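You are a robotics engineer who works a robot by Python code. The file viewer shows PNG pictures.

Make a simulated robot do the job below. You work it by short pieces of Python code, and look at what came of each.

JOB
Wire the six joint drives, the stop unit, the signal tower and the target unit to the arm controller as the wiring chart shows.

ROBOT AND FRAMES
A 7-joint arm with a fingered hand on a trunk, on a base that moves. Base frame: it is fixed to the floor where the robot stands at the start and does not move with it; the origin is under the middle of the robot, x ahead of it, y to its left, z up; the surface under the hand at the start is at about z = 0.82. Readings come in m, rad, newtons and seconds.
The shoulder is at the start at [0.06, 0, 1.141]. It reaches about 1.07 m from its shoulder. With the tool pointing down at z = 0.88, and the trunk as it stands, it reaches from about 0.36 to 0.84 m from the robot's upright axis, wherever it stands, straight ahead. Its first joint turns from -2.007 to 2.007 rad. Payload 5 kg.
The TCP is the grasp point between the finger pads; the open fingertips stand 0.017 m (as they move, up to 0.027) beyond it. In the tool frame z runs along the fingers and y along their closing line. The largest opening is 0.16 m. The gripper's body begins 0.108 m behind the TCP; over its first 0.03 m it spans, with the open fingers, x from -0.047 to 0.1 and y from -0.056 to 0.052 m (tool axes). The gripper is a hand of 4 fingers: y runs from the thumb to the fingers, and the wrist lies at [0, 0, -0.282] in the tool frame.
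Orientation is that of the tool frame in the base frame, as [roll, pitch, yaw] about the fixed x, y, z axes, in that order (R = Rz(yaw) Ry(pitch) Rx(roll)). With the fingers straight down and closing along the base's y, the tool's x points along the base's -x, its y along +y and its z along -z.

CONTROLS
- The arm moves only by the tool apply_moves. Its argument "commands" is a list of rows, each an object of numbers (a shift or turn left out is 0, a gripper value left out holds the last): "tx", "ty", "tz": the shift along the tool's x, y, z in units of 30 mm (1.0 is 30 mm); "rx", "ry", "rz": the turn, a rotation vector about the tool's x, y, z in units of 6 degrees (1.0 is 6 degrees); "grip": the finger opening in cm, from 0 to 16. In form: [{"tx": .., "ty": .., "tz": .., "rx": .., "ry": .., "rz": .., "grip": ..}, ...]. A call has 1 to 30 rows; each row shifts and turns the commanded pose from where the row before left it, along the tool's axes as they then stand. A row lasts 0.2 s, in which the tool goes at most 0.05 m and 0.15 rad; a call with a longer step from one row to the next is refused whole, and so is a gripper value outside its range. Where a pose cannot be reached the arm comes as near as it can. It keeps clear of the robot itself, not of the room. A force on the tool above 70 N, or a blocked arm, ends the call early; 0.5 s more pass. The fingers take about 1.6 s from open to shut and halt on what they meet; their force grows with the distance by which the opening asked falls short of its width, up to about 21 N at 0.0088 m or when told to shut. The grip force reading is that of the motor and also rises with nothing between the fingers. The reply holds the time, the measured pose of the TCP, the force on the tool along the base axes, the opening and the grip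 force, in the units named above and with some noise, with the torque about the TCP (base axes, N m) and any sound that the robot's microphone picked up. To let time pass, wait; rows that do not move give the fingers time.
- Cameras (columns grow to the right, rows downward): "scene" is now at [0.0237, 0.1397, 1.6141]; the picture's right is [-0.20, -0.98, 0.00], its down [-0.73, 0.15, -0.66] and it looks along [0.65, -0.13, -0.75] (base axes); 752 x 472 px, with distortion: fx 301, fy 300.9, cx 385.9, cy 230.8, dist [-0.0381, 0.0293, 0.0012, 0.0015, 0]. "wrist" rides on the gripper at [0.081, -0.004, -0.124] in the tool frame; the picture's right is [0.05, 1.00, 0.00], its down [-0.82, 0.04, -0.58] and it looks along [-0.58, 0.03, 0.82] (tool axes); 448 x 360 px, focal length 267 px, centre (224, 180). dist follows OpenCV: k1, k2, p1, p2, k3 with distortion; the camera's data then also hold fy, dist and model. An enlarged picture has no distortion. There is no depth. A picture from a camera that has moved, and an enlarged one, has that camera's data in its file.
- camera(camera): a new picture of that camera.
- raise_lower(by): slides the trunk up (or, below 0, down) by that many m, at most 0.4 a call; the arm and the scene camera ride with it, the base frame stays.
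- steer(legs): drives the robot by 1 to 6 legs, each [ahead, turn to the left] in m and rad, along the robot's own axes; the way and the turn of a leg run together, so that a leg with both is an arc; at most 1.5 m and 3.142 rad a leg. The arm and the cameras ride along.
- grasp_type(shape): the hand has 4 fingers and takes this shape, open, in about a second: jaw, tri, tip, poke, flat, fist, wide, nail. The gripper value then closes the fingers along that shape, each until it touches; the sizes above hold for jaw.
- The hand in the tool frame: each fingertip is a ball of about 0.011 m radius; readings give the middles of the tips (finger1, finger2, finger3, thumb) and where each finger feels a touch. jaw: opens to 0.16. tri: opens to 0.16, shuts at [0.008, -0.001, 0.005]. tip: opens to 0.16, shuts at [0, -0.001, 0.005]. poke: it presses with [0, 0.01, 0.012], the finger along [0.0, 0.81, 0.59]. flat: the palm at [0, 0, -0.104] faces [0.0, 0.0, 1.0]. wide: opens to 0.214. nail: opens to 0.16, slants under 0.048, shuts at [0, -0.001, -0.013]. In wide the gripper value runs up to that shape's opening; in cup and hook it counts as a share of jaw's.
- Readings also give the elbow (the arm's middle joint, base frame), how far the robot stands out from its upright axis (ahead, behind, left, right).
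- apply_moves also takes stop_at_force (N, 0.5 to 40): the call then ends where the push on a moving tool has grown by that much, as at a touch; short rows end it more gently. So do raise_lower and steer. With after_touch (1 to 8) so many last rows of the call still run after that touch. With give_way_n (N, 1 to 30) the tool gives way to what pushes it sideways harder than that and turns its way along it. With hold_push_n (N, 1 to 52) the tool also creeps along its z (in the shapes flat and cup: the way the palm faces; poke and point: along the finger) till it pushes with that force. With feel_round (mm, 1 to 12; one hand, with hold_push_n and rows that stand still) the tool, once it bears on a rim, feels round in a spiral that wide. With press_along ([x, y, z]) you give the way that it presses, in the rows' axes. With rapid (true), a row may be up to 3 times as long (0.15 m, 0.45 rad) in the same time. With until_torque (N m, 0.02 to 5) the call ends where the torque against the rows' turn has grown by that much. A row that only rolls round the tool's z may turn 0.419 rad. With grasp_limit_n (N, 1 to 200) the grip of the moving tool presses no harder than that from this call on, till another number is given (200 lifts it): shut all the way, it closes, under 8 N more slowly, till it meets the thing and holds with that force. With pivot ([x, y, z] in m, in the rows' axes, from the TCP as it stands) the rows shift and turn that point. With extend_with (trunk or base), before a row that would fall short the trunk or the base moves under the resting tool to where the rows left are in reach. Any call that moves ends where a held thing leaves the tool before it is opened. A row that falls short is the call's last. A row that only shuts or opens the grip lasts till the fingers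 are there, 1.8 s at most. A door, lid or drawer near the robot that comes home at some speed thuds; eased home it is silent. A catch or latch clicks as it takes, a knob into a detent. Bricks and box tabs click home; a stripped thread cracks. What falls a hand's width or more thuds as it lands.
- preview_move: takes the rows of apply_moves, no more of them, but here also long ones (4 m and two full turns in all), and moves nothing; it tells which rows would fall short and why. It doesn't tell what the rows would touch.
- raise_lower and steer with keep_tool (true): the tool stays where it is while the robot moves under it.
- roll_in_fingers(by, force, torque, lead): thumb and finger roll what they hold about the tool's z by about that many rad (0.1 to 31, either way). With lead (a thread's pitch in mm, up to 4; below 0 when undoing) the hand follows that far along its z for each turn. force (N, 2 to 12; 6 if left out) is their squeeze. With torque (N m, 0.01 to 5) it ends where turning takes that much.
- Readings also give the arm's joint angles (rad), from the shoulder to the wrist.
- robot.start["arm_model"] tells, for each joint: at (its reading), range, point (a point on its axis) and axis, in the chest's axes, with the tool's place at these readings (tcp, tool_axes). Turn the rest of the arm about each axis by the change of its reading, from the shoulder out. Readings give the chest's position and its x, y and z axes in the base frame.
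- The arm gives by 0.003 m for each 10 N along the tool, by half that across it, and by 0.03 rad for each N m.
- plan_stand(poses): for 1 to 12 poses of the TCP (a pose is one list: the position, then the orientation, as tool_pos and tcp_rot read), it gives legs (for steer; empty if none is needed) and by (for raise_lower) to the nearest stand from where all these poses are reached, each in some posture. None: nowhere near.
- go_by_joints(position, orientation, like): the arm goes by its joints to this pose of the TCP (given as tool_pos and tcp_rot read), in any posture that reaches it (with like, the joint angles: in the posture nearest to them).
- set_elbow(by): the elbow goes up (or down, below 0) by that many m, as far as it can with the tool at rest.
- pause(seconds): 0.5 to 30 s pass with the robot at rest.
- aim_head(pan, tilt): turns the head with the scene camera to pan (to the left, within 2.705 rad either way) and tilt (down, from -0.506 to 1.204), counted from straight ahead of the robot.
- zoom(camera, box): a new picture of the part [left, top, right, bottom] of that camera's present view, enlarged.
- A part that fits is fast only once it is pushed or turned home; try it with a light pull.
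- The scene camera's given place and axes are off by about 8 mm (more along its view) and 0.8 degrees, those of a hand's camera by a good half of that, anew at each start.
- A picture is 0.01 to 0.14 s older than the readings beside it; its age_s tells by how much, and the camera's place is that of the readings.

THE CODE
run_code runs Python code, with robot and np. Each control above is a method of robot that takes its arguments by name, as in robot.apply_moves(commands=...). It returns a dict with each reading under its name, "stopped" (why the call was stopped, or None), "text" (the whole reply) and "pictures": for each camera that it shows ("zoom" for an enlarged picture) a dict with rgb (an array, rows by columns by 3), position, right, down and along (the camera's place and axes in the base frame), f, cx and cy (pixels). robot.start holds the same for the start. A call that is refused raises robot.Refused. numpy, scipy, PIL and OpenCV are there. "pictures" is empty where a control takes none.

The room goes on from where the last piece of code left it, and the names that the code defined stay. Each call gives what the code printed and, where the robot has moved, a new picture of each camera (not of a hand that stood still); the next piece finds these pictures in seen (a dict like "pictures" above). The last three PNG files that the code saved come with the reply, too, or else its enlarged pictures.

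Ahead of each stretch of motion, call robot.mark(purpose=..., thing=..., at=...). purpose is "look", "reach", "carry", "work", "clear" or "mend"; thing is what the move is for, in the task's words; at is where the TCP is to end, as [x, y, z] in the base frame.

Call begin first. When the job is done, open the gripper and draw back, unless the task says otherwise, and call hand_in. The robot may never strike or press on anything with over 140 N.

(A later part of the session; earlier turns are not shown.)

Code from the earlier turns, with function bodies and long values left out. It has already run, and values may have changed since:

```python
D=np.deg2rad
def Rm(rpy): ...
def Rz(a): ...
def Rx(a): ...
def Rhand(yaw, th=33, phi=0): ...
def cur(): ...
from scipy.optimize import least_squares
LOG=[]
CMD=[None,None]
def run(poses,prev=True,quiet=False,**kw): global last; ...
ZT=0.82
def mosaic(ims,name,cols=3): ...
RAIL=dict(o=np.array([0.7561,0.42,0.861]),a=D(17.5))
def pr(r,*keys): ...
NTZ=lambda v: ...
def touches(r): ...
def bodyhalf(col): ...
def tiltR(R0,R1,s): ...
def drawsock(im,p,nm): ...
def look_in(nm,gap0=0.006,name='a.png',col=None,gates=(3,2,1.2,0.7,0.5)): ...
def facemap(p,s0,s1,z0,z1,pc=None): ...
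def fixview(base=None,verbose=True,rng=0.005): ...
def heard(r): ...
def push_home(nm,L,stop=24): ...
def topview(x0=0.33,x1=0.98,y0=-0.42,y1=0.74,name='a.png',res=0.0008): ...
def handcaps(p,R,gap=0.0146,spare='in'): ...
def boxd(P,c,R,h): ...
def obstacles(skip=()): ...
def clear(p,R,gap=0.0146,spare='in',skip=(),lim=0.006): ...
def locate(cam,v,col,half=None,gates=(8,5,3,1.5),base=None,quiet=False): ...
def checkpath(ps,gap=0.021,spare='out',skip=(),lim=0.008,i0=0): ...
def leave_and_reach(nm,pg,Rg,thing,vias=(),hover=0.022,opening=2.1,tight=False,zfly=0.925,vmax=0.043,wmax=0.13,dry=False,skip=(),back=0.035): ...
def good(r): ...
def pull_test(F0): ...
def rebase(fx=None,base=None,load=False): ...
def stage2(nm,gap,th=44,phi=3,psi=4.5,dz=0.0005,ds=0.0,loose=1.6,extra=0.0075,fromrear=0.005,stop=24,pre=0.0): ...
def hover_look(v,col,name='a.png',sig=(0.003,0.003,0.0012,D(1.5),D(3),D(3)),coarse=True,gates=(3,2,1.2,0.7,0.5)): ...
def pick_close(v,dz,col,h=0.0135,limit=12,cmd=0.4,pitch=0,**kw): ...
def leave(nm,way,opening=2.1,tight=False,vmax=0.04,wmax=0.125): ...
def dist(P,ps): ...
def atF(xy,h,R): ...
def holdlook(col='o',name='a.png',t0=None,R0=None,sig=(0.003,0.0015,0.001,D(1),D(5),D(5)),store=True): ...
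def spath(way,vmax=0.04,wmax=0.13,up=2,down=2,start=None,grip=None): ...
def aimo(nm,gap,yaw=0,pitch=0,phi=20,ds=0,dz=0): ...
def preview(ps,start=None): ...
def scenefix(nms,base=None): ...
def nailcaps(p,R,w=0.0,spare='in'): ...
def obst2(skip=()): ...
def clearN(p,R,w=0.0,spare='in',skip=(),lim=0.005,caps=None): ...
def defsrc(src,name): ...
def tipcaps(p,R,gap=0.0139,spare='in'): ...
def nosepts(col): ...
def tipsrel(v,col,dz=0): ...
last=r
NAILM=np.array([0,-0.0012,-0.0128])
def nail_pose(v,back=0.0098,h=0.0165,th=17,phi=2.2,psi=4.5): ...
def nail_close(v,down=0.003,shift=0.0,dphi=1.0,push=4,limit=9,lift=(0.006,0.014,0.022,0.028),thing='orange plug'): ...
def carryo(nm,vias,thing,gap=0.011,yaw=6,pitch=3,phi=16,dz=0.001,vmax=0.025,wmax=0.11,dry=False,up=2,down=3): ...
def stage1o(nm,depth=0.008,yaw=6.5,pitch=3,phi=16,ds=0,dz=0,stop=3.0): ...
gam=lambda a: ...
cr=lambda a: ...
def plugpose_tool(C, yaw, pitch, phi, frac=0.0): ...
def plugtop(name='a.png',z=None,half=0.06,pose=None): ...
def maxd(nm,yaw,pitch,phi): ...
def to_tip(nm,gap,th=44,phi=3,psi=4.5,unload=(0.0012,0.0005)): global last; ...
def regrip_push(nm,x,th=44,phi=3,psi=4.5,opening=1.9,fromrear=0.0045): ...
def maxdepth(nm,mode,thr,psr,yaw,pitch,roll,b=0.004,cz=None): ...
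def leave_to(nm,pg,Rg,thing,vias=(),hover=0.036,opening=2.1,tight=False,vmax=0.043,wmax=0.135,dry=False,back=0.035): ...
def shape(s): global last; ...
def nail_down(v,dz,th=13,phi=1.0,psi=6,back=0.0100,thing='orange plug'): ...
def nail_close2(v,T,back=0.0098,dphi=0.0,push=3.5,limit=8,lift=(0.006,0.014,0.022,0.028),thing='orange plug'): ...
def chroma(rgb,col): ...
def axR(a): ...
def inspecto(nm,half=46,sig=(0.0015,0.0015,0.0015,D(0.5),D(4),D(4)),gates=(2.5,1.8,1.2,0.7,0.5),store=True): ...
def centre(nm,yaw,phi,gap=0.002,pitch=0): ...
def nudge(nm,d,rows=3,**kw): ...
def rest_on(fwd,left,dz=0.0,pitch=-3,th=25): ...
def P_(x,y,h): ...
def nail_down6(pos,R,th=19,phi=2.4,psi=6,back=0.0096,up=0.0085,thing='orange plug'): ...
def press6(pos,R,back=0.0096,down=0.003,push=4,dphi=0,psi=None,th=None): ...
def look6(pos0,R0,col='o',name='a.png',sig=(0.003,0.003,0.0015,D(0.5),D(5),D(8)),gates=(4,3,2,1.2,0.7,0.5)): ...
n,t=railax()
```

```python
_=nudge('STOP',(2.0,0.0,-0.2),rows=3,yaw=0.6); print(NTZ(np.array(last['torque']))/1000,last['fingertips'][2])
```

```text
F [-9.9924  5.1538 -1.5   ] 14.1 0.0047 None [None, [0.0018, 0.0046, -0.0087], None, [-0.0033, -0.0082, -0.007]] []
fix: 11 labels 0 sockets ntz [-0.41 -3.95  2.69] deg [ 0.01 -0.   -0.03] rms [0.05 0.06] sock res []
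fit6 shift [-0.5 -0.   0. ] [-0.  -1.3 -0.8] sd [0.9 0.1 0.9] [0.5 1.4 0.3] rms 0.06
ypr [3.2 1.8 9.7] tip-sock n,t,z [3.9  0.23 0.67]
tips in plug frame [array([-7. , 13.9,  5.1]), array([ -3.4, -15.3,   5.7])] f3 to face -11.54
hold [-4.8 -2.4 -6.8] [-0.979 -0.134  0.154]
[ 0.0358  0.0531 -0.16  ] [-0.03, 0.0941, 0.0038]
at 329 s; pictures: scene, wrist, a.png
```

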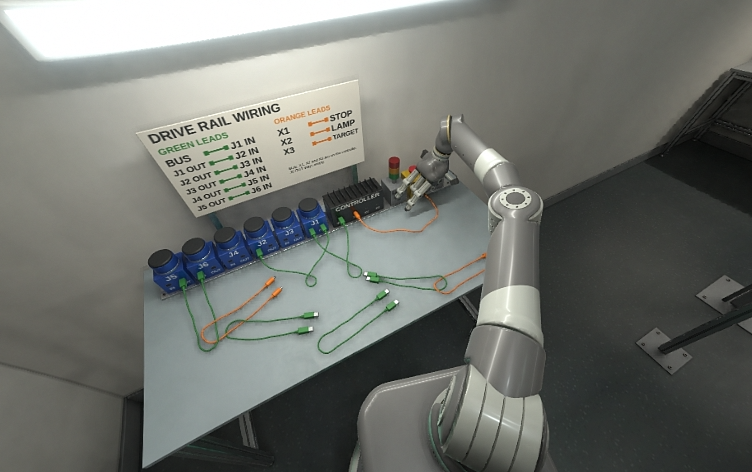

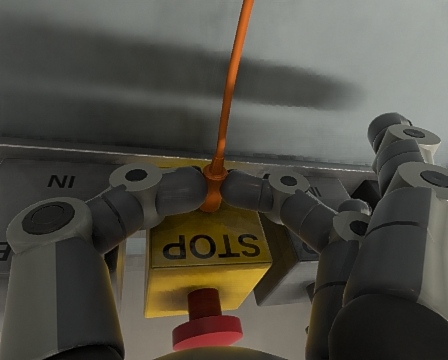

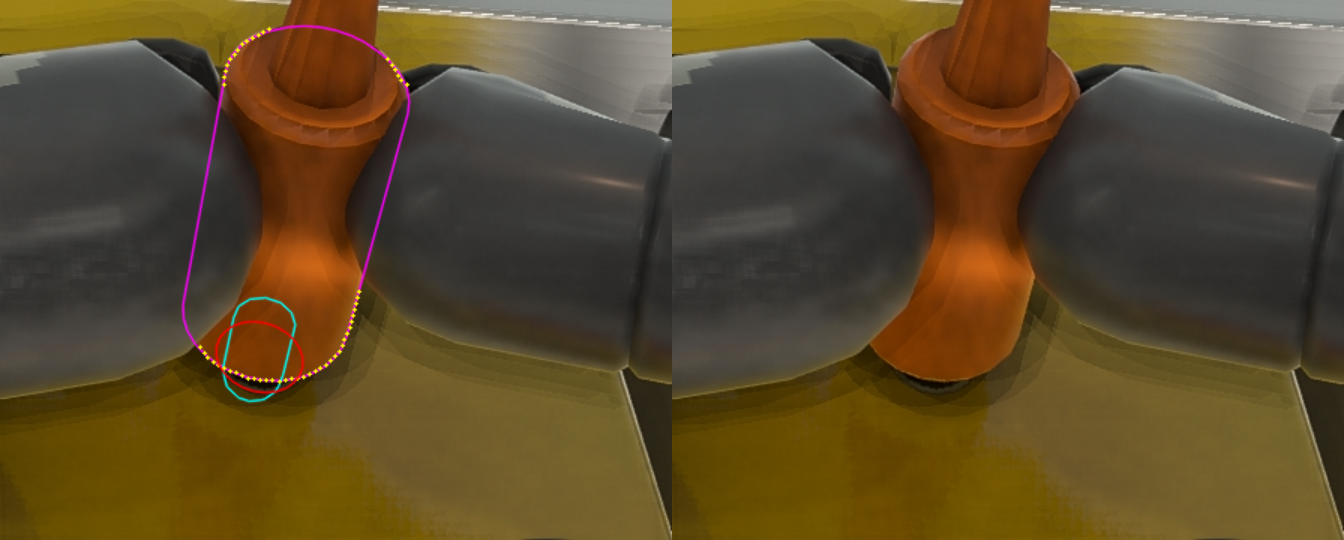

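```python
x,pos,R=look_in('STOP',gap0=0.0048,col='o')
if x[0]<0.0054:
    r=to_tip('STOP',x[0],unload=(0.0027,0.0008)); x,pos,R=look_in('STOP',gap0=x[0],col='o',name='b.png')
```

```text
fix: 11 labels 0 sockets ntz [-0.41 -3.95  2.69] deg [ 0.01 -0.   -0.03] rms [0.05 0.06] sock res []
tips to socket [array([-68.9, -88.9,  -2.4]), array([-27. , -10.9,   7. ]), array([-11.5, -97.9,  11.2]), array([-21.6,  17.8,   2.8])]
STOP gap mm 4.4 (sd 0.6) yaw,pitch,roll [ 3.   3.1 -0.5] ds,dz [0.3 0.1] rms 0.07
by the hold: gap 5.3 tip [3.9  0.23 0.67]
[[], [], [], [], [], [], [], []]
Traceback (most recent call last):
  File "code178", line 3, in <module>
    r=to_tip('STOP',x[0],unload=(0.0027,0.0008)); x,pos,R=look_in('STOP',gap0=x[0],col='o',name='b.png')
  File "code132", line 11, in to_tip
    r=run(ps,quiet=True); pr(r)
  File "code10", line 39, in run
    last=robot.apply_moves(commands=rows,**kw); LOG.append(last)
Refused: row 5 steps farther than a row can; nothing moved
at 329 s; pictures: scene, wrist, a.png
```

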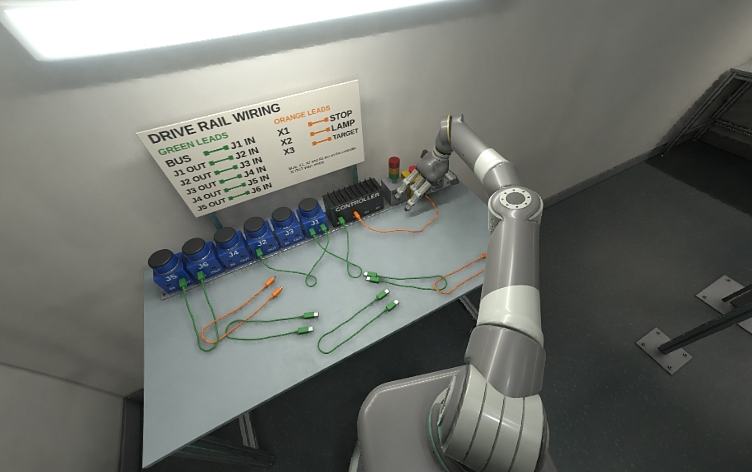

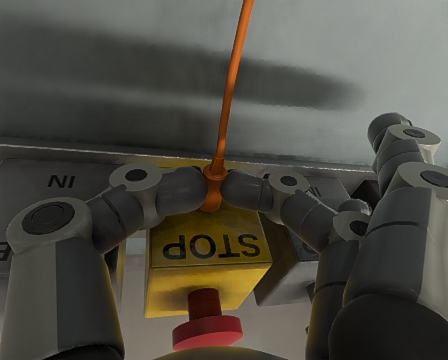

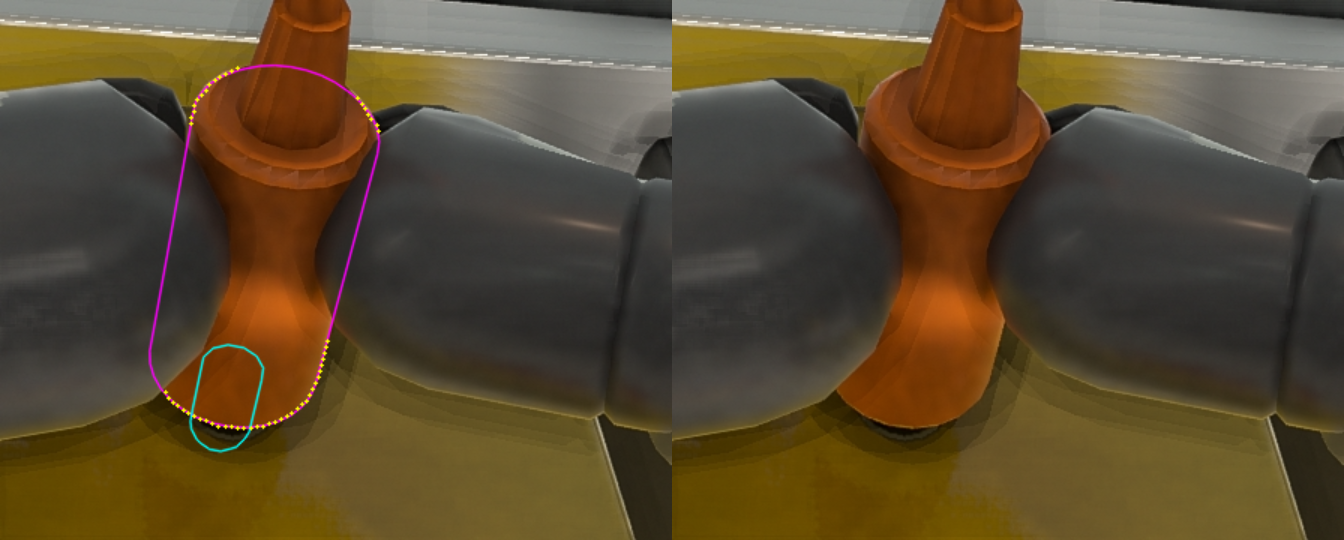

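```python
defsrc('''def to_tip(nm,gap,th=44,phi=3,psi=4.5,unload=(0.0012,0.0005),opening=1.8):
    n,t=railax(); USED.add(nm); rebase(*FX); p0,R0=CMD[0].copy(),CMD[1].copy()
    p1=p0-n*unload[0]+t*unload[1]
    p2,R2=tips_at(nm,gap+0.0275-0.005+0.014,dz=0.034,th=th,phi=phi,psi=psi)
    c0=p1+R0@NAILM; c1=p2+R2@NAILM; ang=Rot.from_matrix(R2@R0.T).magnitude()
    ps=[(p1,R0),(p1,R0,opening)]
    S=((0.08,0.0),(0.25,0.12),(0.48,0.38),(0.72,0.66),(0.9,0.88),(1,1)) if ang<0.5 else ((0.07,0.0),(0.2,0.09),(0.38,0.28),(0.57,0.49),(0.76,0.70),(0.91,0.89),(1,1))
    for s,sr in S:
        Rr=tiltR(R0,R2,sr); ps.append((c0+(c1-c0)*s-Rr@NAILM,Rr,opening))
    print([clearN(q[0],q[1],0.005,'in' if i<4 else 'out',[nm],0.001) for i,q in enumerate(ps)])
    robot.mark(purpose='work',thing='orange plug in '+nm+', new grip for the last push',at=[float(x) for x in p2])
    r=run(ps,quiet=True); pr(r)
    return shape('tip')
''','to_tip')
r=to_tip('STOP',x[0],unload=(0.0027,0.0008)); x,pos,R=look_in('STOP',gap0=x[0],col='o',name='b.png')
```

```text
[[], [], [], [], [], [], [], [], []]
clock: 331.9 | tool_pos: [0.8786, -0.1435, 0.9033] | tcp_rot: [3.084, 0.761, -2.757] | contact_force: [-0.1, -0.3, -0.1] | torque: [-0.02, -0.04, -0.03] | gripper_width: 0.0192 | grip_force: 0.1 | fingertips: [[0.03, 0.1247, -0.0157], [-0.0002, 0.0204, -0.0121], [-0.0298, 0.124, -0.0141], [0.0002, -0.0212, -0.0137]] | joint angles: [1.175, 1.648, 1.569, 1.552, -1.81, 0.942, -1.885] | 
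fix: 24 labels 3 sockets ntz [ 2.3  -3.54  0.87] deg [0.07 0.07 0.08] rms [0.22 0.13] sock res [[-0.33, -0.05], [-0.2, -0.05], [-0.24, -0.26]]
tips to socket [array([ -87.8, -124.1,   33.2]), array([-46.2, -91.4,  36. ]), array([ -43.5, -127. ,   73.3]), array([-25.3,  82.5,  29. ])]
STOP gap mm 4.7 (sd 0.8) yaw,pitch,roll [-0.6  3.3  0.6] ds,dz [ 0.  -0.1] rms 0.04
by the hold: gap 29.7 tip [-22.07   0.28  57.82]
at 333 s; pictures: scene, wrist, b.png
```

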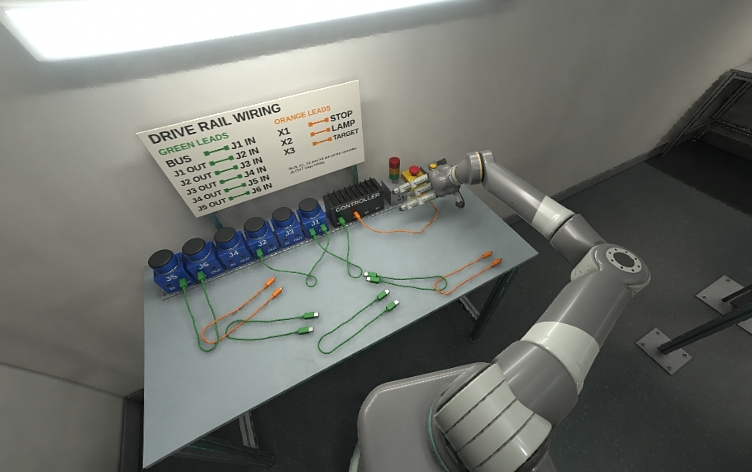

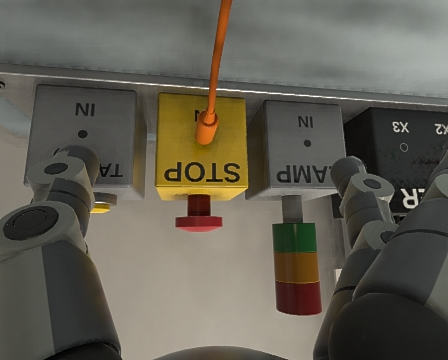

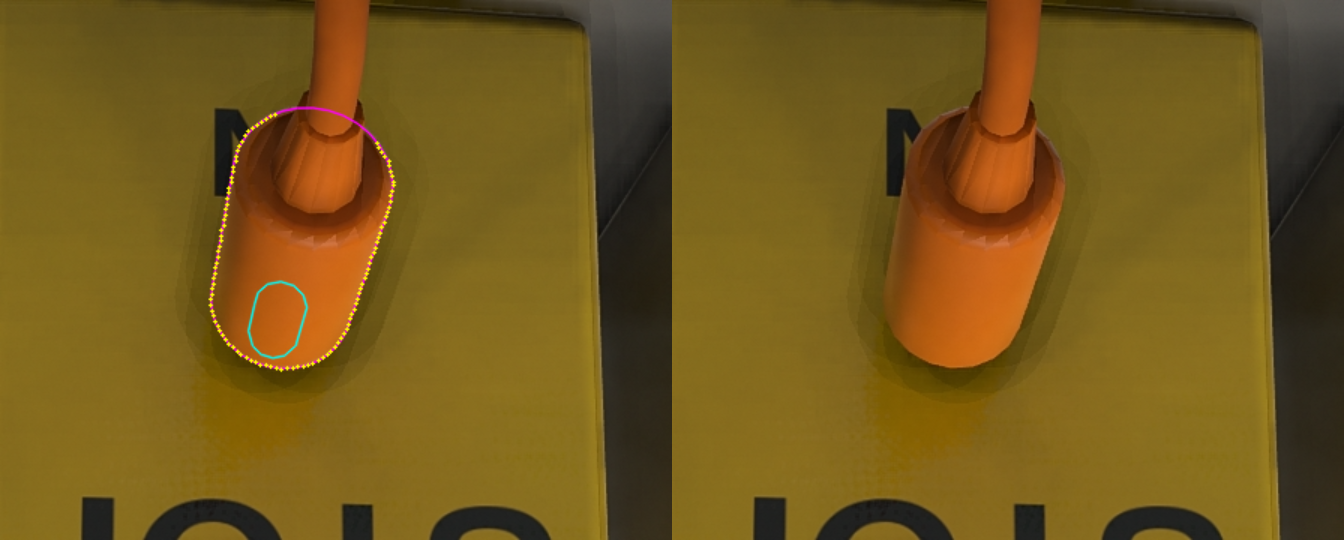

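```python
r=regrip_push('STOP',x); x,pos,R=look_in('STOP',gap0=0.001,col='o',gates=(2,1.2,0.7))
```

```text
near: [] []
tips [array([ -76.6, -120.4,   -3.6]), array([-29.8, -16.7,  -0. ]), array([ -32.6, -121.9,   36.9]), array([-26.5,  27.3,  -0.9])] 0.027
err [ 0.39  0.3  -0.07]
clock: 337.1 | tool_pos: [0.8883, -0.1449, 0.8685] | tcp_rot: [3.089, 0.768, -2.763] | contact_force: [0.5, 0.9, -0.3] | torque: [0.0, 0.03, 0.0] | gripper_width: 0.0119 | grip_force: 20.9 | fingertips: [[0.0302, 0.1132, -0.0056], [0.0004, 0.0133, 0.0052], [-0.0302, 0.1067, -0.0005], [-0.0007, -0.0174, 0.0031]] | touch: [-, [0.001, 0.0061, 0.0045], -, [-0.0001, -0.0082, 0.0041]] | joint angles: [1.152, 1.7, 1.545, 1.508, -1.838, 0.899, -1.89] | 
clock: 338.8 | tool_pos: [0.8952, -0.1442, 0.8692] | tcp_rot: [3.088, 0.767, -2.762] | contact_force: [-15.4, -1.9, -0.6] | torque: [-0.02, 0.04, 0.04] | gripper_width: 0.0128 | grip_force: 21.0 | fingertips: [[0.0312, 0.0974, 0.0042], [0.0004, 0.0133, 0.0052], [-0.0295, 0.1082, -0.0008], [0.0005, -0.0167, 0.0032]] | touch: [-, [0.0013, 0.006, 0.0054], -, [0.0004, -0.0076, 0.0039]] | joint angles: [1.131, 1.695, 1.545, 1.48, -1.827, 0.901, -1.899] | heard: snap | 
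went [6.79 1.39 0.7 ] force ntz [-15.2656  -2.7805  -0.6   ] ['heard: snap']
pull: went [-1.57 -1.01  0.9 ] force ntz [5.8104 1.1874 0.2   ] [5.35, 0.88, -0.14] [] None
fix: 11 labels 2 sockets ntz [ 1.59 -5.18  0.77] deg [ 0.15  0.01 -0.02] rms [0.17 0.14] sock res [[-0.33, -0.17], [-0.18, -0.2]]
tips to socket [array([-56.6, -95.5, -17.6]), array([-24.4, -13.9,   0.1]), array([ -18.2, -109.1,   28.9]), array([-21.9,  16.7,   0.8])]
STOP gap mm -0.0 (sd 1.4) yaw,pitch,roll [ 1.1  2.8 -0.6] ds,dz [0.1 0.1] rms 0.03
by the hold: gap 16.0 tip [-8.45  4.14 24.8 ]
at 340 s; pictures: scene, wrist, a.png
```

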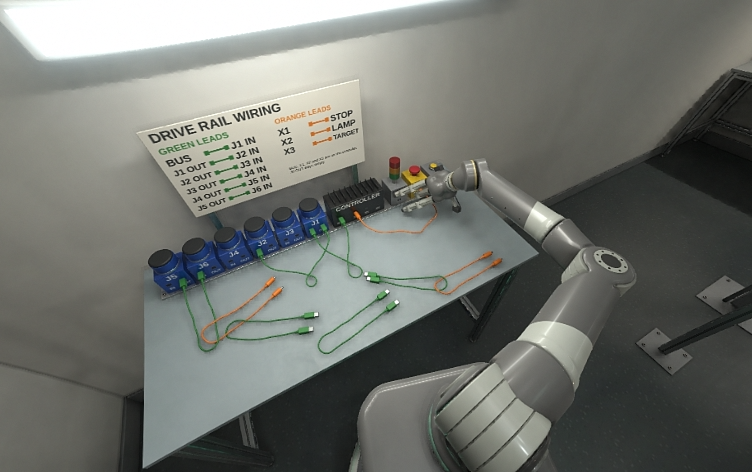

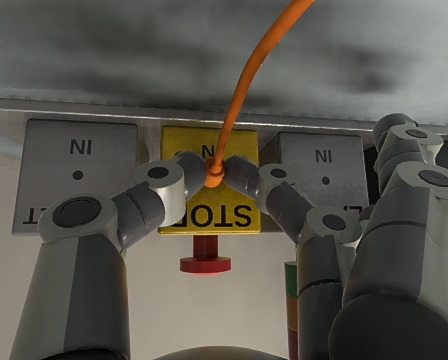

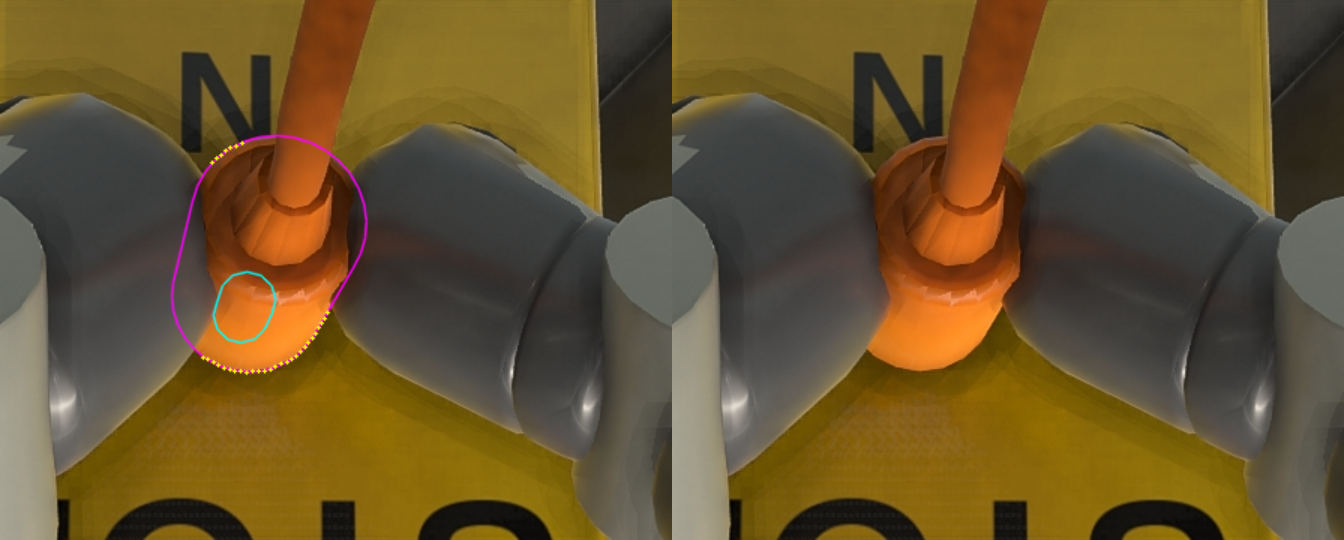

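```python
def thphi(rot):
    R=Rm(rot); s=least_squares(lambda x:(Rhand(*x)-R).ravel(),[np.degrees(np.arctan2(-R[1,0],-R[0,0])),20,0]); return s.x.round(1)
for r in LOG:
    if 160<r['clock']<176 or 208<r['clock']<214 or 228<r['clock']<234 or 261<r['clock']<273 or 303<r['clock']<307:
        tc=touches(r); f=r['fingertips']; g=lambda v:'-' if v is None else '(%.1f %.1f %.1f)'%tuple(np.array(v)*1000)
        print('%.1f'%r['clock'],np.round(r['tool_pos'],4),thphi(r['tcp_rot']),'w%.1f g%.1f'%(r['gripper_width']*1000,r['grip_force']),'F',np.round(r['contact_force']).astype(int),g(f[1]),g(f[3]),'|',g(tc[1]),g(tc[3]))
base=topview()
```

```text
160.5 [0.4023 0.4122 0.8678] [-143.3    2.9    0. ] w52.1 g0.1 F [0 0 0] (-0.1 34.9 -8.8) (-0.5 -39.2 -10.0) | - -
162.6 [0.4168 0.4096 0.8327] [-179.8   -2.8   -1.1] w51.7 g0.1 F [0 0 0] (-0.4 36.9 -9.4) (0.3 -39.3 -10.4) | - -
165.0 [0.4052 0.4709 0.8258] [-175.6    0.1   -0.4] w51.7 g0.0 F [1 0 0] (-0.4 36.9 -9.4) (0.3 -39.3 -10.4) | - -
166.8 [0.4137 0.4584 0.8254] [-179.     0.    -0.1] w22.6 g0.0 F [0 0 0] (0.1 20.3 -11.4) (0.3 -24.7 -13.8) | - -
169.6 [0.411  0.4584 0.8192] [-179.1    0.     0.7] w9.6 g8.8 F [ 0 -2  5] (0.3 12.9 -13.3) (-0.1 -18.7 -15.7) | (0.1 4.6 -9.8) (1.4 -8.6 -12.3)
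170.9 [0.4115 0.4589 0.8471] [-179.     0.1   -0.3] w8.0 g9.5 F [ 0  0 -1] (0.0 12.5 -12.8) (-0.1 -18.7 -15.7) | (-0.4 4.9 -9.9) (0.6 -7.6 -10.9)
175.2 [0.5154 0.5395 1.0371] [-70.   32.    0.4] w7.9 g8.9 F [ 1  0 -1] (0.0 12.5 -12.8) (-0.1 -18.7 -15.7) | (0.1 4.5 -10.3) (-0.1 -8.1 -10.4)
209.5 [0.785  0.0065 0.8251] [50.8 17.1  2.1] w24.0 g0.1 F [0 0 0] (-0.9 20.1 -11.7) (-0.6 -26.9 -14.0) | - -
210.8 [0.7854 0.0066 0.8208] [51.1 16.8  3. ] w22.2 g0.0 F [0 0 3] (0.1 21.1 -11.1) (0.5 -23.3 -14.6) | - (8.1 -22.5 -3.4)
213.1 [0.7853 0.0066 0.8478] [51.1 16.7  3.2] w7.0 g4.1 F [0 0 0] (0.3 12.8 -12.4) (0.1 -18.1 -14.4) | (1.1 3.4 -8.1) (0.4 -8.4 -10.0)
228.7 [ 0.6719 -0.1445  0.827 ] [-25.   19.8   2.8] w21.2 g0.0 F [0 1 0] (-0.2 21.5 -12.2) (-0.2 -23.8 -13.7) | - -
229.7 [ 0.6713 -0.1429  0.8225] [-10.4  16.6   2.4] w21.2 g0.0 F [1 0 0] (-0.2 21.5 -12.2) (-0.2 -23.8 -13.7) | - -
230.8 [ 0.673  -0.1423  0.8211] [-10.4  16.6   2.4] w21.3 g0.1 F [ 0 -1  2] (-0.2 21.5 -12.2) (0.2 -23.6 -13.7) | - (8.3 -15.9 -1.9)
233.0 [ 0.6728 -0.1428  0.8486] [-10.2  16.3   2.6] w6.8 g9.5 F [0 0 0] (-0.1 12.7 -10.6) (0.3 -18.1 -13.8) | (1.0 6.0 -10.5) (1.5 -7.7 -12.0)
262.0 [ 0.7014 -0.153   0.8244] [-72.   13.    1.2] w26.3 g0.1 F [ 0  0 -1] (0.1 21.1 -11.8) (-0.4 -28.2 -14.2) | - -
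263.3 [ 0.7022 -0.1552  0.8214] [-71.8  12.8   1.1] w22.6 g0.1 F [-2  0  5] (0.1 21.1 -11.8) (0.1 -23.3 -14.1) | - (8.5 -14.1 -2.3)
265.2 [ 0.7031 -0.1549  0.8466] [-71.8  12.9   0.7] w5.8 g9.4 F [0 0 0] (0.0 12.7 -11.5) (0.1 -16.7 -13.7) | (-0.9 5.2 -4.5) (-1.1 -8.3 -5.0)
268.4 [ 0.702  -0.1541  0.8249] [-68.9  13.8   1.1] w23.1 g0.0 F [1 0 0] (-0.7 22.5 -12.4) (0.1 -23.4 -14.7) | - -
269.7 [ 0.6993 -0.1554  0.8198] [-68.9  13.8   1.2] w23.0 g0.0 F [-1  1  3] (-0.4 21.0 -11.7) (0.6 -23.4 -15.4) | - (7.4 -15.0 -3.5)
271.9 [ 0.7008 -0.1559  0.8465] [-68.9  13.8   1.2] w7.0 g3.8 F [1 0 0] (-0.2 13.7 -11.3) (0.0 -18.8 -13.2) | (0.9 4.9 -9.3) (0.7 -8.2 -9.1)
304.0 [ 0.5595 -0.1514  0.823 ] [-111.9   18.     0.4] w21.7 g0.1 F [0 0 2] (0.0 22.8 -12.4) (0.1 -23.2 -14.3) | - -
306.4 [ 0.5613 -0.1527  0.8515] [-112.3   17.2    1.9] w8.9 g6.8 F [1 0 0] (0.7 14.0 -11.6) (0.8 -17.9 -13.9) | (1.3 6.0 -9.6) (0.5 -8.1 -10.8)
at 340 s; pictures: a.png
```

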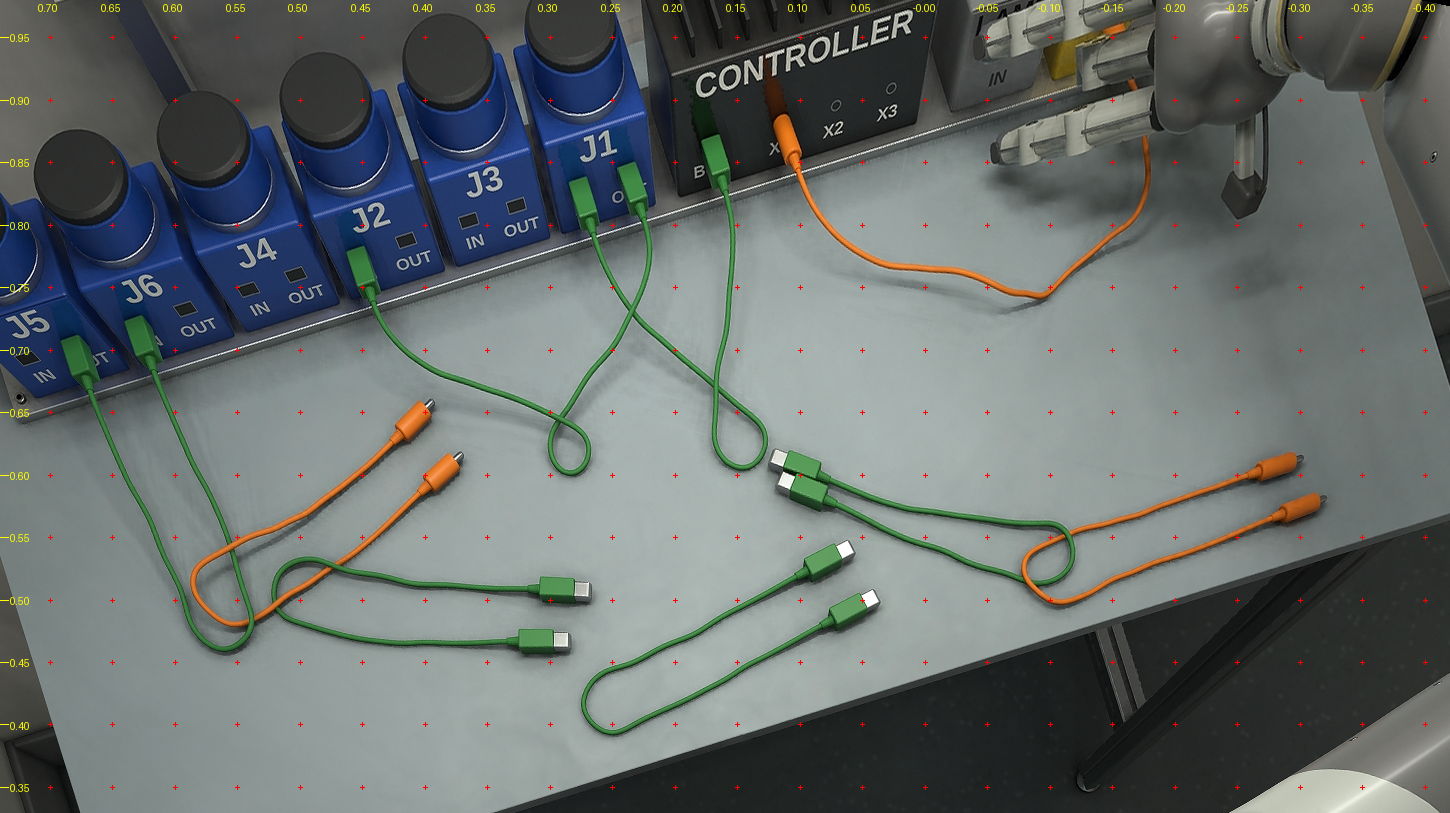

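```python
vb,im1,_=locate('scene',[0.574,-0.30,D(-70)],'o',base=base); va,im2,_=locate('scene',[0.607,-0.282,D(-72)],'o',base=base)
print(vb,np.degrees(vb[2]),va,np.degrees(va[2])); mosaic([im1,im2],'a.png',2)
print([ (j['range']) for j in robot.start['arm_model']['joints']] if 'joints' in robot.start['arm_model'] else robot.start['arm_model'].keys())
def edgepose(s,th=22,phi=33,psi=3,h=0.0):
    R=Rhand(np.degrees(RAIL['a'])-90+psi,th,phi); c=RAIL['o']+t*s+n*(-0.421); c[2]=ZT+0.007+h; return c-R@NAILM,R
rebase()
for s,th in ((0.66,22),(0.62,22),(0.60,18),(0.57,18)):
    ps=spath([(CMD[0]-n*0.1+[0,0,0.06],CMD[1]),edgepose(s,th,h=0.05),edgepose(s,th)]); print(s,th,preview(ps)[:300])
print(last['text'])
```

```text
scene at [ 0.5718 -0.2974] yaw -69.1 rms 0.12
scene at [ 0.605  -0.2787] yaw -72.4 rms 0.16
[ 0.5718 -0.2974 -1.2059] -69.09110803205334 [ 0.605  -0.2787 -1.2639] -72.41848219876971
dict_keys(['at', 'range', 'point', 'axis', 'slides', 'tcp', 'tool_axes'])
0.66 22 every row is in reach
fingertips at the last pose, as now bent (base frame): [[0.604, -0.247, 0.855], [0.555, -0.314, 0.824], [0.629, -0.293, 0.887], [0.531, -0.329, 0.81]]
0.62 22 every row is in reach
fingertips at the last pose, as now bent (base frame): [[0.593, -0.209, 0.855], [0.543, -0.276, 0.824], [0.617, -0.255, 0.887], [0.519, -0.291, 0.81]]
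0.6 18 every row is in reach
fingertips at the last pose, as now bent (base frame): [[0.587, -0.192, 0.859], [0.536, -0.256, 0.824], [0.612, -0.24, 0.887], [0.512, -0.27, 0.81]]
0.57 18 every row is in reach
fingertips at the last pose, as now bent (base frame): [[0.578, -0.163, 0.859], [0.527, -0.227, 0.824], [0.603, -0.211, 0.887], [0.503, -0.241, 0.81]]
clock: 339.7
tool_pos: [0.8934, -0.1437, 0.8701]
tcp_rot: [3.092, 0.774, -2.758]
contact_force: [5.9, 0.6, 0.2]
mean force: [5.35, 0.88, -0.14]
torque: [0.0, 0.0, -0.03]
gripper_width: 0.0123
grip_force: 21.3
shape: tip
fingertips: [[0.0312, 0.0974, 0.0042], [0.0004, 0.0133, 0.0052], [-0.0295, 0.1082, -0.0008], [-0.0002, -0.0173, 0.0032]]
touch: [-, [0.0012, 0.0054, 0.0045], -, [-0.0001, -0.0082, 0.0044]]
joint angles: [1.143, 1.693, 1.539, 1.501, -1.831, 0.887, -1.888]
elbow: [0.3349, -0.3325, 1.0908]
joints allow a turn about the tool's z of: [2.443, -1.047]
trunk travel left (down, up): [-0.75, 0.24]
robot x, y, heading: [0.0779, -0.0023, -0.001]
stands out: [0.844, 0.302, 0.345, 0.406]
chest position: [0.0812, 0.0002, 1.1406]
chest axes: [[1.0, 0.0006, -0.0005], [-0.0006, 1.0, 0.0], [0.0005, 0.0, 1.0]]
head pan, tilt: [-0.201, 0.846]
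at 340 s; pictures: scene, wrist, a.png
```

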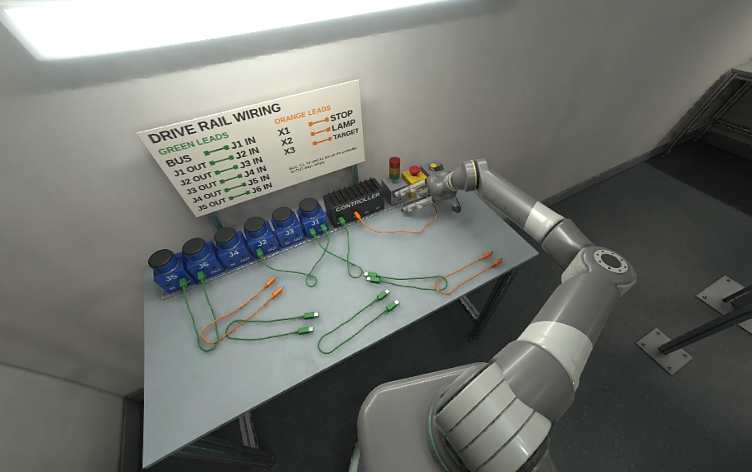

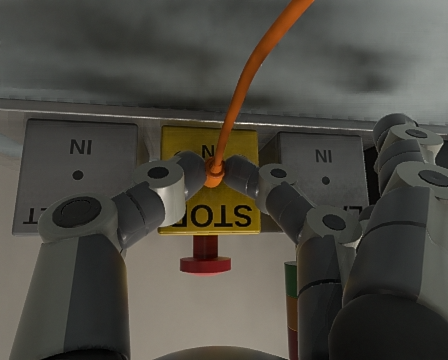

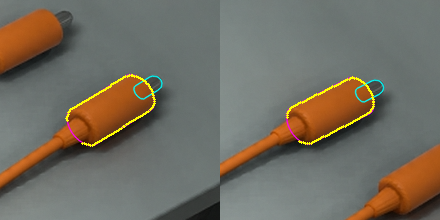

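```python
pg,Rg=nail_pose(vb,back=0.003,h=0.0198,th=16,phi=3.5,psi=3)
r=leave_to('STOP',pg,Rg,'orange plug',vias=[((0.73,-0.25,0.93),0.55)],hover=0.034)
if not r['stopped']:
    shape('nail'); vb,dzb=hover_look(vb,'o'); va,dza=hover_look(va,'o',name='b.png')
```

```text
15 rows; near {} 
clock 345.9 | stopped None | tool_pos [0.5759, -0.297, 0.8643] | contact_force [-0.2, 0.6, -0.3] | gripper_width 0.0222 | joint angles [1.592, 1.358, 1.44, 2.114, -2.211, 1.576, -0.33]
plug [ 0.5689 -0.3024] shift mm [-2.9 -5. ] dz mm -1.5 roll,pitch [0.2 0.5] yaw -69.2 (was -69.1) rms 0.08 sd [0.3 0.5 0.7]
plug [ 0.6019 -0.2835] shift mm [-3.1 -4.9] dz mm -1.5 roll,pitch [-0.1  0.7] yaw -72.7 (was -72.4) rms 0.06 sd [0.4 0.4 0.7]
at 347 s; pictures: scene, wrist, a.png, b.png
```

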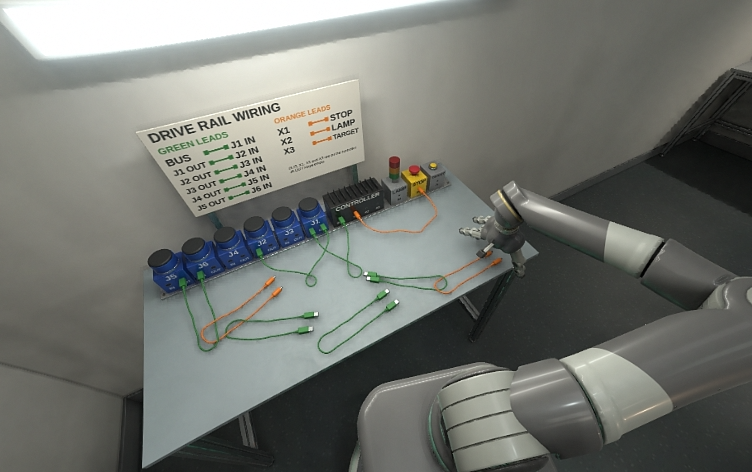

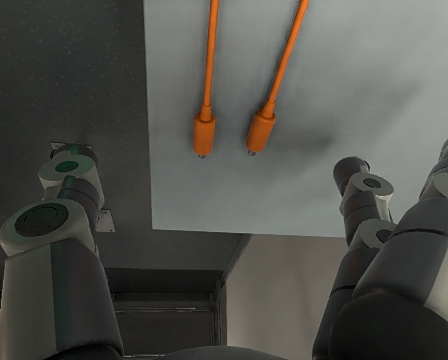

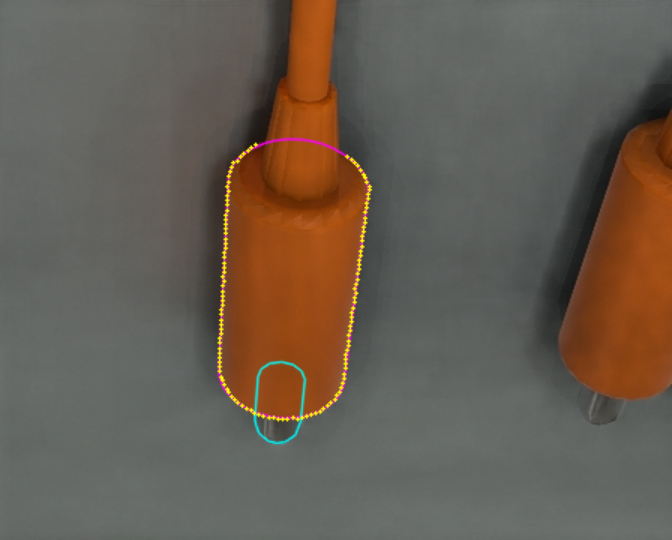

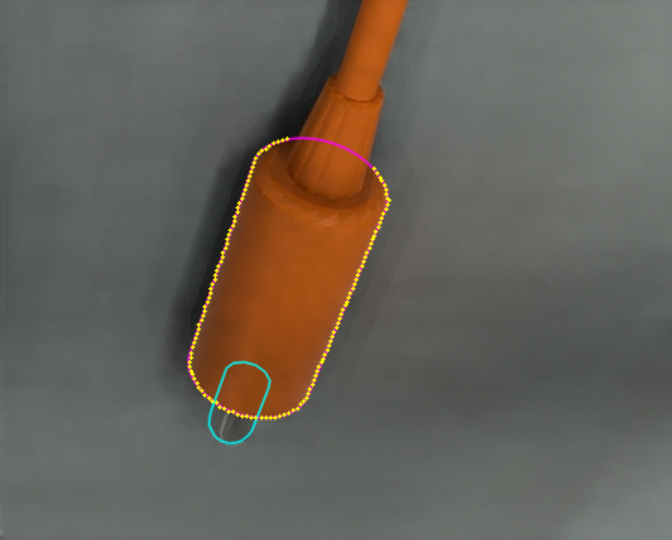

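```python
defsrc('''def edgefit(dz=0.0,s0=None,n0=-0.418,half=0.05,name='c.png',win=0.012):
    b=robot.camera(camera='wrist')['pictures']['wrist']; pT,RT=toolfromcam(b); n,t=railax(); s0=(pT-RAIL['o'])@t if s0 is None else s0
    P0=RAIL['o']+t*s0+n*n0; P0[2]=ZT+dz; pc=cal(b); u,v=proj(pc,P0)
    Zs=[cal(zm('wrist',[x,y,x+120,y+96])) for x in (float(np.clip(u-60,0,328)),) for y in (10,90,170)]
    res=0.00015; ss=np.arange(-half*1.4,half,res); nn=np.arange(-0.025,0.025,res); P=P0+ss[::-1,None,None]*t-nn[None,:,None]*n; out=np.zeros(P.shape,'u1')
    for q in Zs:
        uv=PJ(q,P.reshape(-1,3)).reshape(*P.shape[:2],2).astype('f4')-0.5; m=(uv[...,0]>0)&(uv[...,0]<q['rgb'].shape[1]-1)&(uv[...,1]>0)&(uv[...,1]<q['rgb'].shape[0]-1)
        out[m]=cv2.remap(q['rgb'],uv[...,0],uv[...,1],cv2.INTER_LINEAR)[m]
    G=cv2.GaussianBlur(out.astype('f4').mean(2),(0,0),1.5); g=-np.gradient(G,axis=1); g[:,np.abs(nn)>win]=0; j=g.argmax(1); ok=(g.max(1)>1.5)&(G.min(1)>3)
    X=ss[::-1][ok]; Y=-nn[j][ok]; s=least_squares(lambda x:(x[0]+x[1]*X-Y)*1000,[np.median(Y[X<-0.02]),0],loss='cauchy',f_scale=0.2); inl=np.abs(s.fun)<0.4
    o=np.clip(out.astype(float)**0.8*3.3,0,255).astype('u1')
    for i in range(0,len(ss),12): cv2.circle(o,(int((-(s.x[0]+s.x[1]*ss[::-1][i])+0.025)/res),i),1,(255,0,0),-1)
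    Image.fromarray(o).save(name); print('edge n %.1f mm at s %.3f, slope %.2f deg, inliers %d'%((n0+s.x[0])*1000,s0,np.degrees(s.x[1]),inl.sum()))
    return P0+n*s.x[0]
''','edgefit')
E=edgefit(dz=dzb); print('plug from edge',(np.r_[vb[:2],0]-E)@n, 'twin',(np.r_[va[:2],0]-np.r_[vb[:2],0])@n)
rebase(); pg,Rg=nail_pose(vb,back=0.0100,h=0.0168+0.0035+dzb,th=17,phi=9,psi=3); p0=CMD[0].copy()
hs=[0.02,0.05,0.1,0.16,0.24,0.35,0.5,0.66,0.81,0.93,1.0]
ps=[(p0+(pg-p0)*np.array([min(1,(i+1)/7),min(1,(i+1)/7),s]),tiltR(CMD[1],Rg,min(1,(i+1)/7)),2.2) for i,s in enumerate(hs)]
robot.mark(purpose='reach',thing='orange plug',at=[float(x) for x in pg])
r=run(ps,quiet=True); pr(r); vb2,dz2=hover_look(vb,'o'); T=tipsrel(vb2,'o',dz2)
```

```text
edge n -421.4 mm at s 0.653, slope 0.09 deg, inliers 743
plug from edge 0.03739235142697944 twin 0.03714565584961495
clock: 349.5 | tool_pos: [0.5657, -0.2936, 0.8302] | tcp_rot: [2.995, 0.293, 1.981] | contact_force: [-6.3, -1.6, 7.2] | torque: [-0.15, 0.28, -0.13] | gripper_width: 0.0378 | grip_force: 4.9 | fingertips: [[0.0296, 0.1199, -0.01], [-0.0004, 0.021, -0.0146], [-0.0307, 0.1202, -0.0115], [0.0003, -0.0438, -0.0048]] | touch: [-, -, -, [-0.0043, -0.0398, 0.0069]] | joint angles: [1.672, 1.452, 1.398, 2.18, -2.318, 1.484, -0.279] | 
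plug [ 0.5676 -0.3005] shift mm [-1.3  1.9] dz mm -0.6 roll,pitch [0.1 0. ] yaw -69.0 (was -69.2) rms 0.06 sd [0.4 0.5 0.5]
tips in plug frame [array([-48.6, 114.5,  21.7]), array([-12.8,  17.5,  20.8]), array([  8.6, 117.1,  40.5]), array([ -5.2, -44.9,   2.1])]
at 350 s; pictures: scene, wrist, c.png, a.png
```

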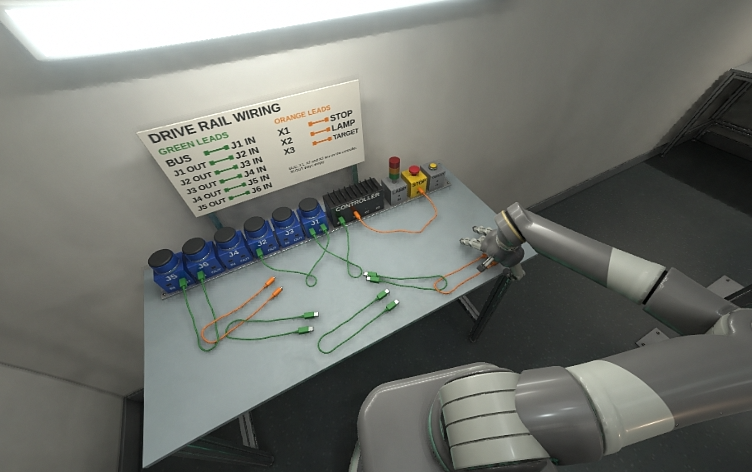

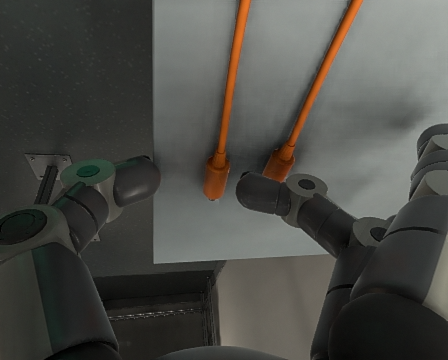

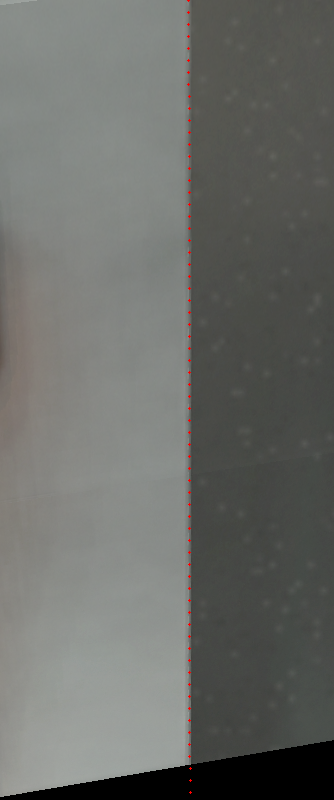

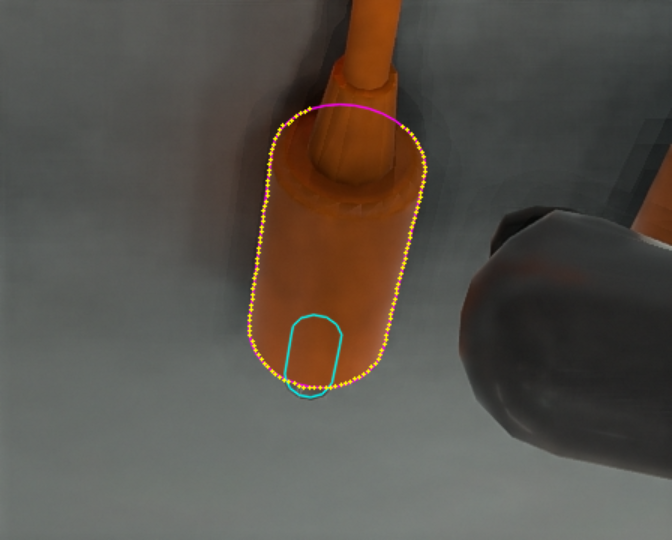

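```python
p0,R0=CMD[0].copy(),CMD[1].copy()
robot.mark(purpose='mend',thing='orange plug',at=[float(x) for x in p0])
r=run([(p0+[0,0,z],R0,2.2) for z in (0.007,0.014,0.016,0.016,0.014,0.008,0.003,0.0,0.0)],quiet=True,prev=False); pr(r)
vb2,dz2=hover_look(vb2,'o'); T=tipsrel(vb2,'o',dz2)
```

```text
clock: 352.8 | tool_pos: [0.5693, -0.2947, 0.8285] | tcp_rot: [2.983, 0.289, 1.984] | contact_force: [-0.1, 0.0, 0.5] | torque: [0.02, -0.02, 0.0] | gripper_width: 0.0216 | grip_force: 0.1 | fingertips: [[0.03, 0.1221, -0.0115], [0.0007, 0.0208, -0.0126], [-0.0296, 0.1246, -0.0154], [-0.0002, -0.0244, -0.0135]] | joint angles: [1.672, 1.466, 1.391, 2.176, -2.328, 1.47, -0.279] | 
plug [ 0.5677 -0.3001] shift mm [0.  0.4] dz mm -0.3 roll,pitch [ 0.1 -0.6] yaw -68.8 (was -69.0) rms 0.07 sd [0.3 0.5 0.5]
tips in plug frame [array([-48.7, 119.6,  22. ]), array([-12.1,  20.9,  16. ]), array([  7. , 123.9,  43.2]), array([ -7.5, -23.7,  10.3])]
at 353 s; pictures: scene, wrist, a.png
```

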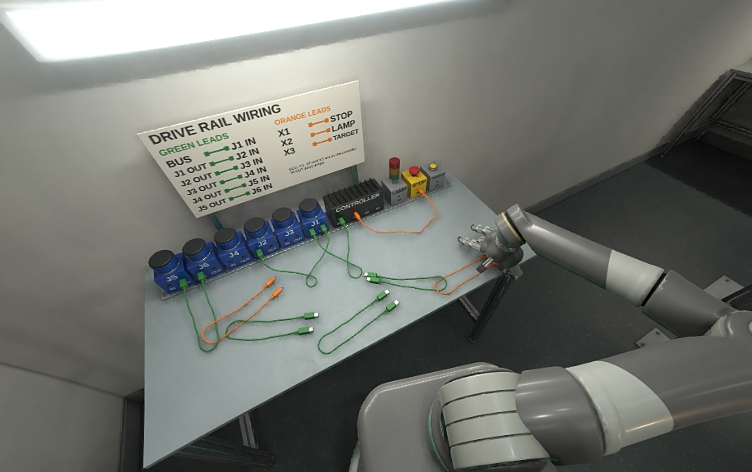

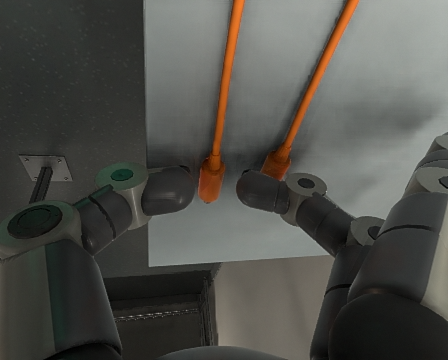

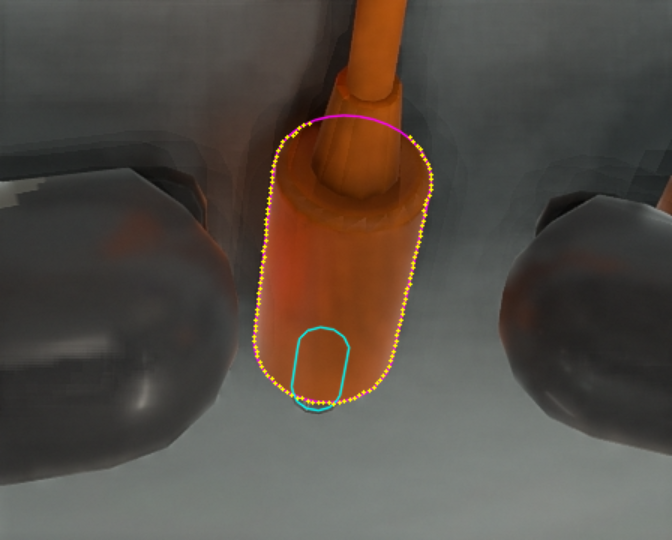

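```python
p0,R0=CMD[0].copy(),CMD[1].copy(); v=vb2; d=np.array([np.cos(v[2]),np.sin(v[2]),0]); e=np.array([-d[1],d[0],0]); R1=Rz(D(-2))@R0@Rx(D(2.0))
p1=p0+R0@NAILM-R1@NAILM+[0,0,-0.0040]+d*0.0002-e*0.0012
r=run([(p1+[0,0,0.0016],R1)]+[(p1,R1)]*3,hold_push_n=3,quiet=True,prev=False); print(r['contact_force'],touches(r))
v3,dz3=hover_look(v,'o',coarse=False); T=tipsrel(v3,'o',dz3)
CMD[0]=cur()[0]; p0=CMD[0].copy(); c0=p0+R1@NAILM; ps=[(p0,R1,0.0)]
for z,y,ph in ((0.005,0.001,2),(0.010,0.005,6),(0.014,0.010,10),(0.015,0.013,12)):
    Rr=R1@Rx(-D(ph)); ps.append((c0+[0,0,z]-e*y-Rr@NAILM,Rr))
robot.mark(purpose='carry',thing='orange plug to the bench edge, for a deeper pinch',at=[float(x) for x in ps[-1][0]])
r=run(ps,grasp_limit_n=6,quiet=True,prev=False); pr(r)
if touches(r)[1] and touches(r)[3]:
    Rp=R1.T@Rz(v3[2]+D(2)); holdlook('o',name='b.png',t0=NAILM+Rp@np.array([0.009,0,-0.009]),R0=Rp,sig=(0.002,0.0015,0.002,D(1),D(6),D(4)))
```

```text
[0.4, 1.4, 3.0] [None, [0.0031, 0.0348, -0.0064], None, None]
plug [ 0.5689 -0.3029] shift mm [ 1.2 -2.8] dz mm -2.1 roll,pitch [0.  0.2] yaw -69.1 (was -68.8) rms 0.06 sd [0.3 0.6 0.5]
tips in plug frame [array([-44.8, 120.3,  14.1]), array([-11.8,  20.2,  11.6]), array([ 11. , 123.2,  35.5]), array([ -8.8, -24.8,   7.3])]
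clock: 356.0 | tool_pos: [0.5571, -0.2995, 0.8396] | tcp_rot: [2.813, 0.29, 1.948] | contact_force: [-0.2, 0.6, 0.2] | torque: [-0.02, 0.01, -0.02] | gripper_width: 0.0067 | grip_force: 3.1 | fingertips: [[0.0297, 0.1102, -0.0033], [0.0002, 0.013, -0.0124], [-0.0295, 0.1096, -0.0027], [-0.0004, -0.0174, -0.014]] | touch: [-, [0.0001, 0.005, -0.0048], -, [-0.0021, -0.0081, -0.0045]] | joint angles: [1.845, 1.532, 1.438, 2.262, -2.321, 1.339, -0.295] | 
fit6 shift [ 0.7  0.7 -0.2] [-0.  -5.1  0.9] sd [1.  0.1 0.7] [1.  1.2 0.3] rms 0.08
plug in tool mm [-6.5 -1.7 -1.2] axis [-0.978  0.01   0.208] tips in plug frame [array([-8.8, 13.6, 11.3]), array([ -8.8, -16.8,   9.4])]
at 356 s; pictures: scene, wrist, a.png, b.png
```

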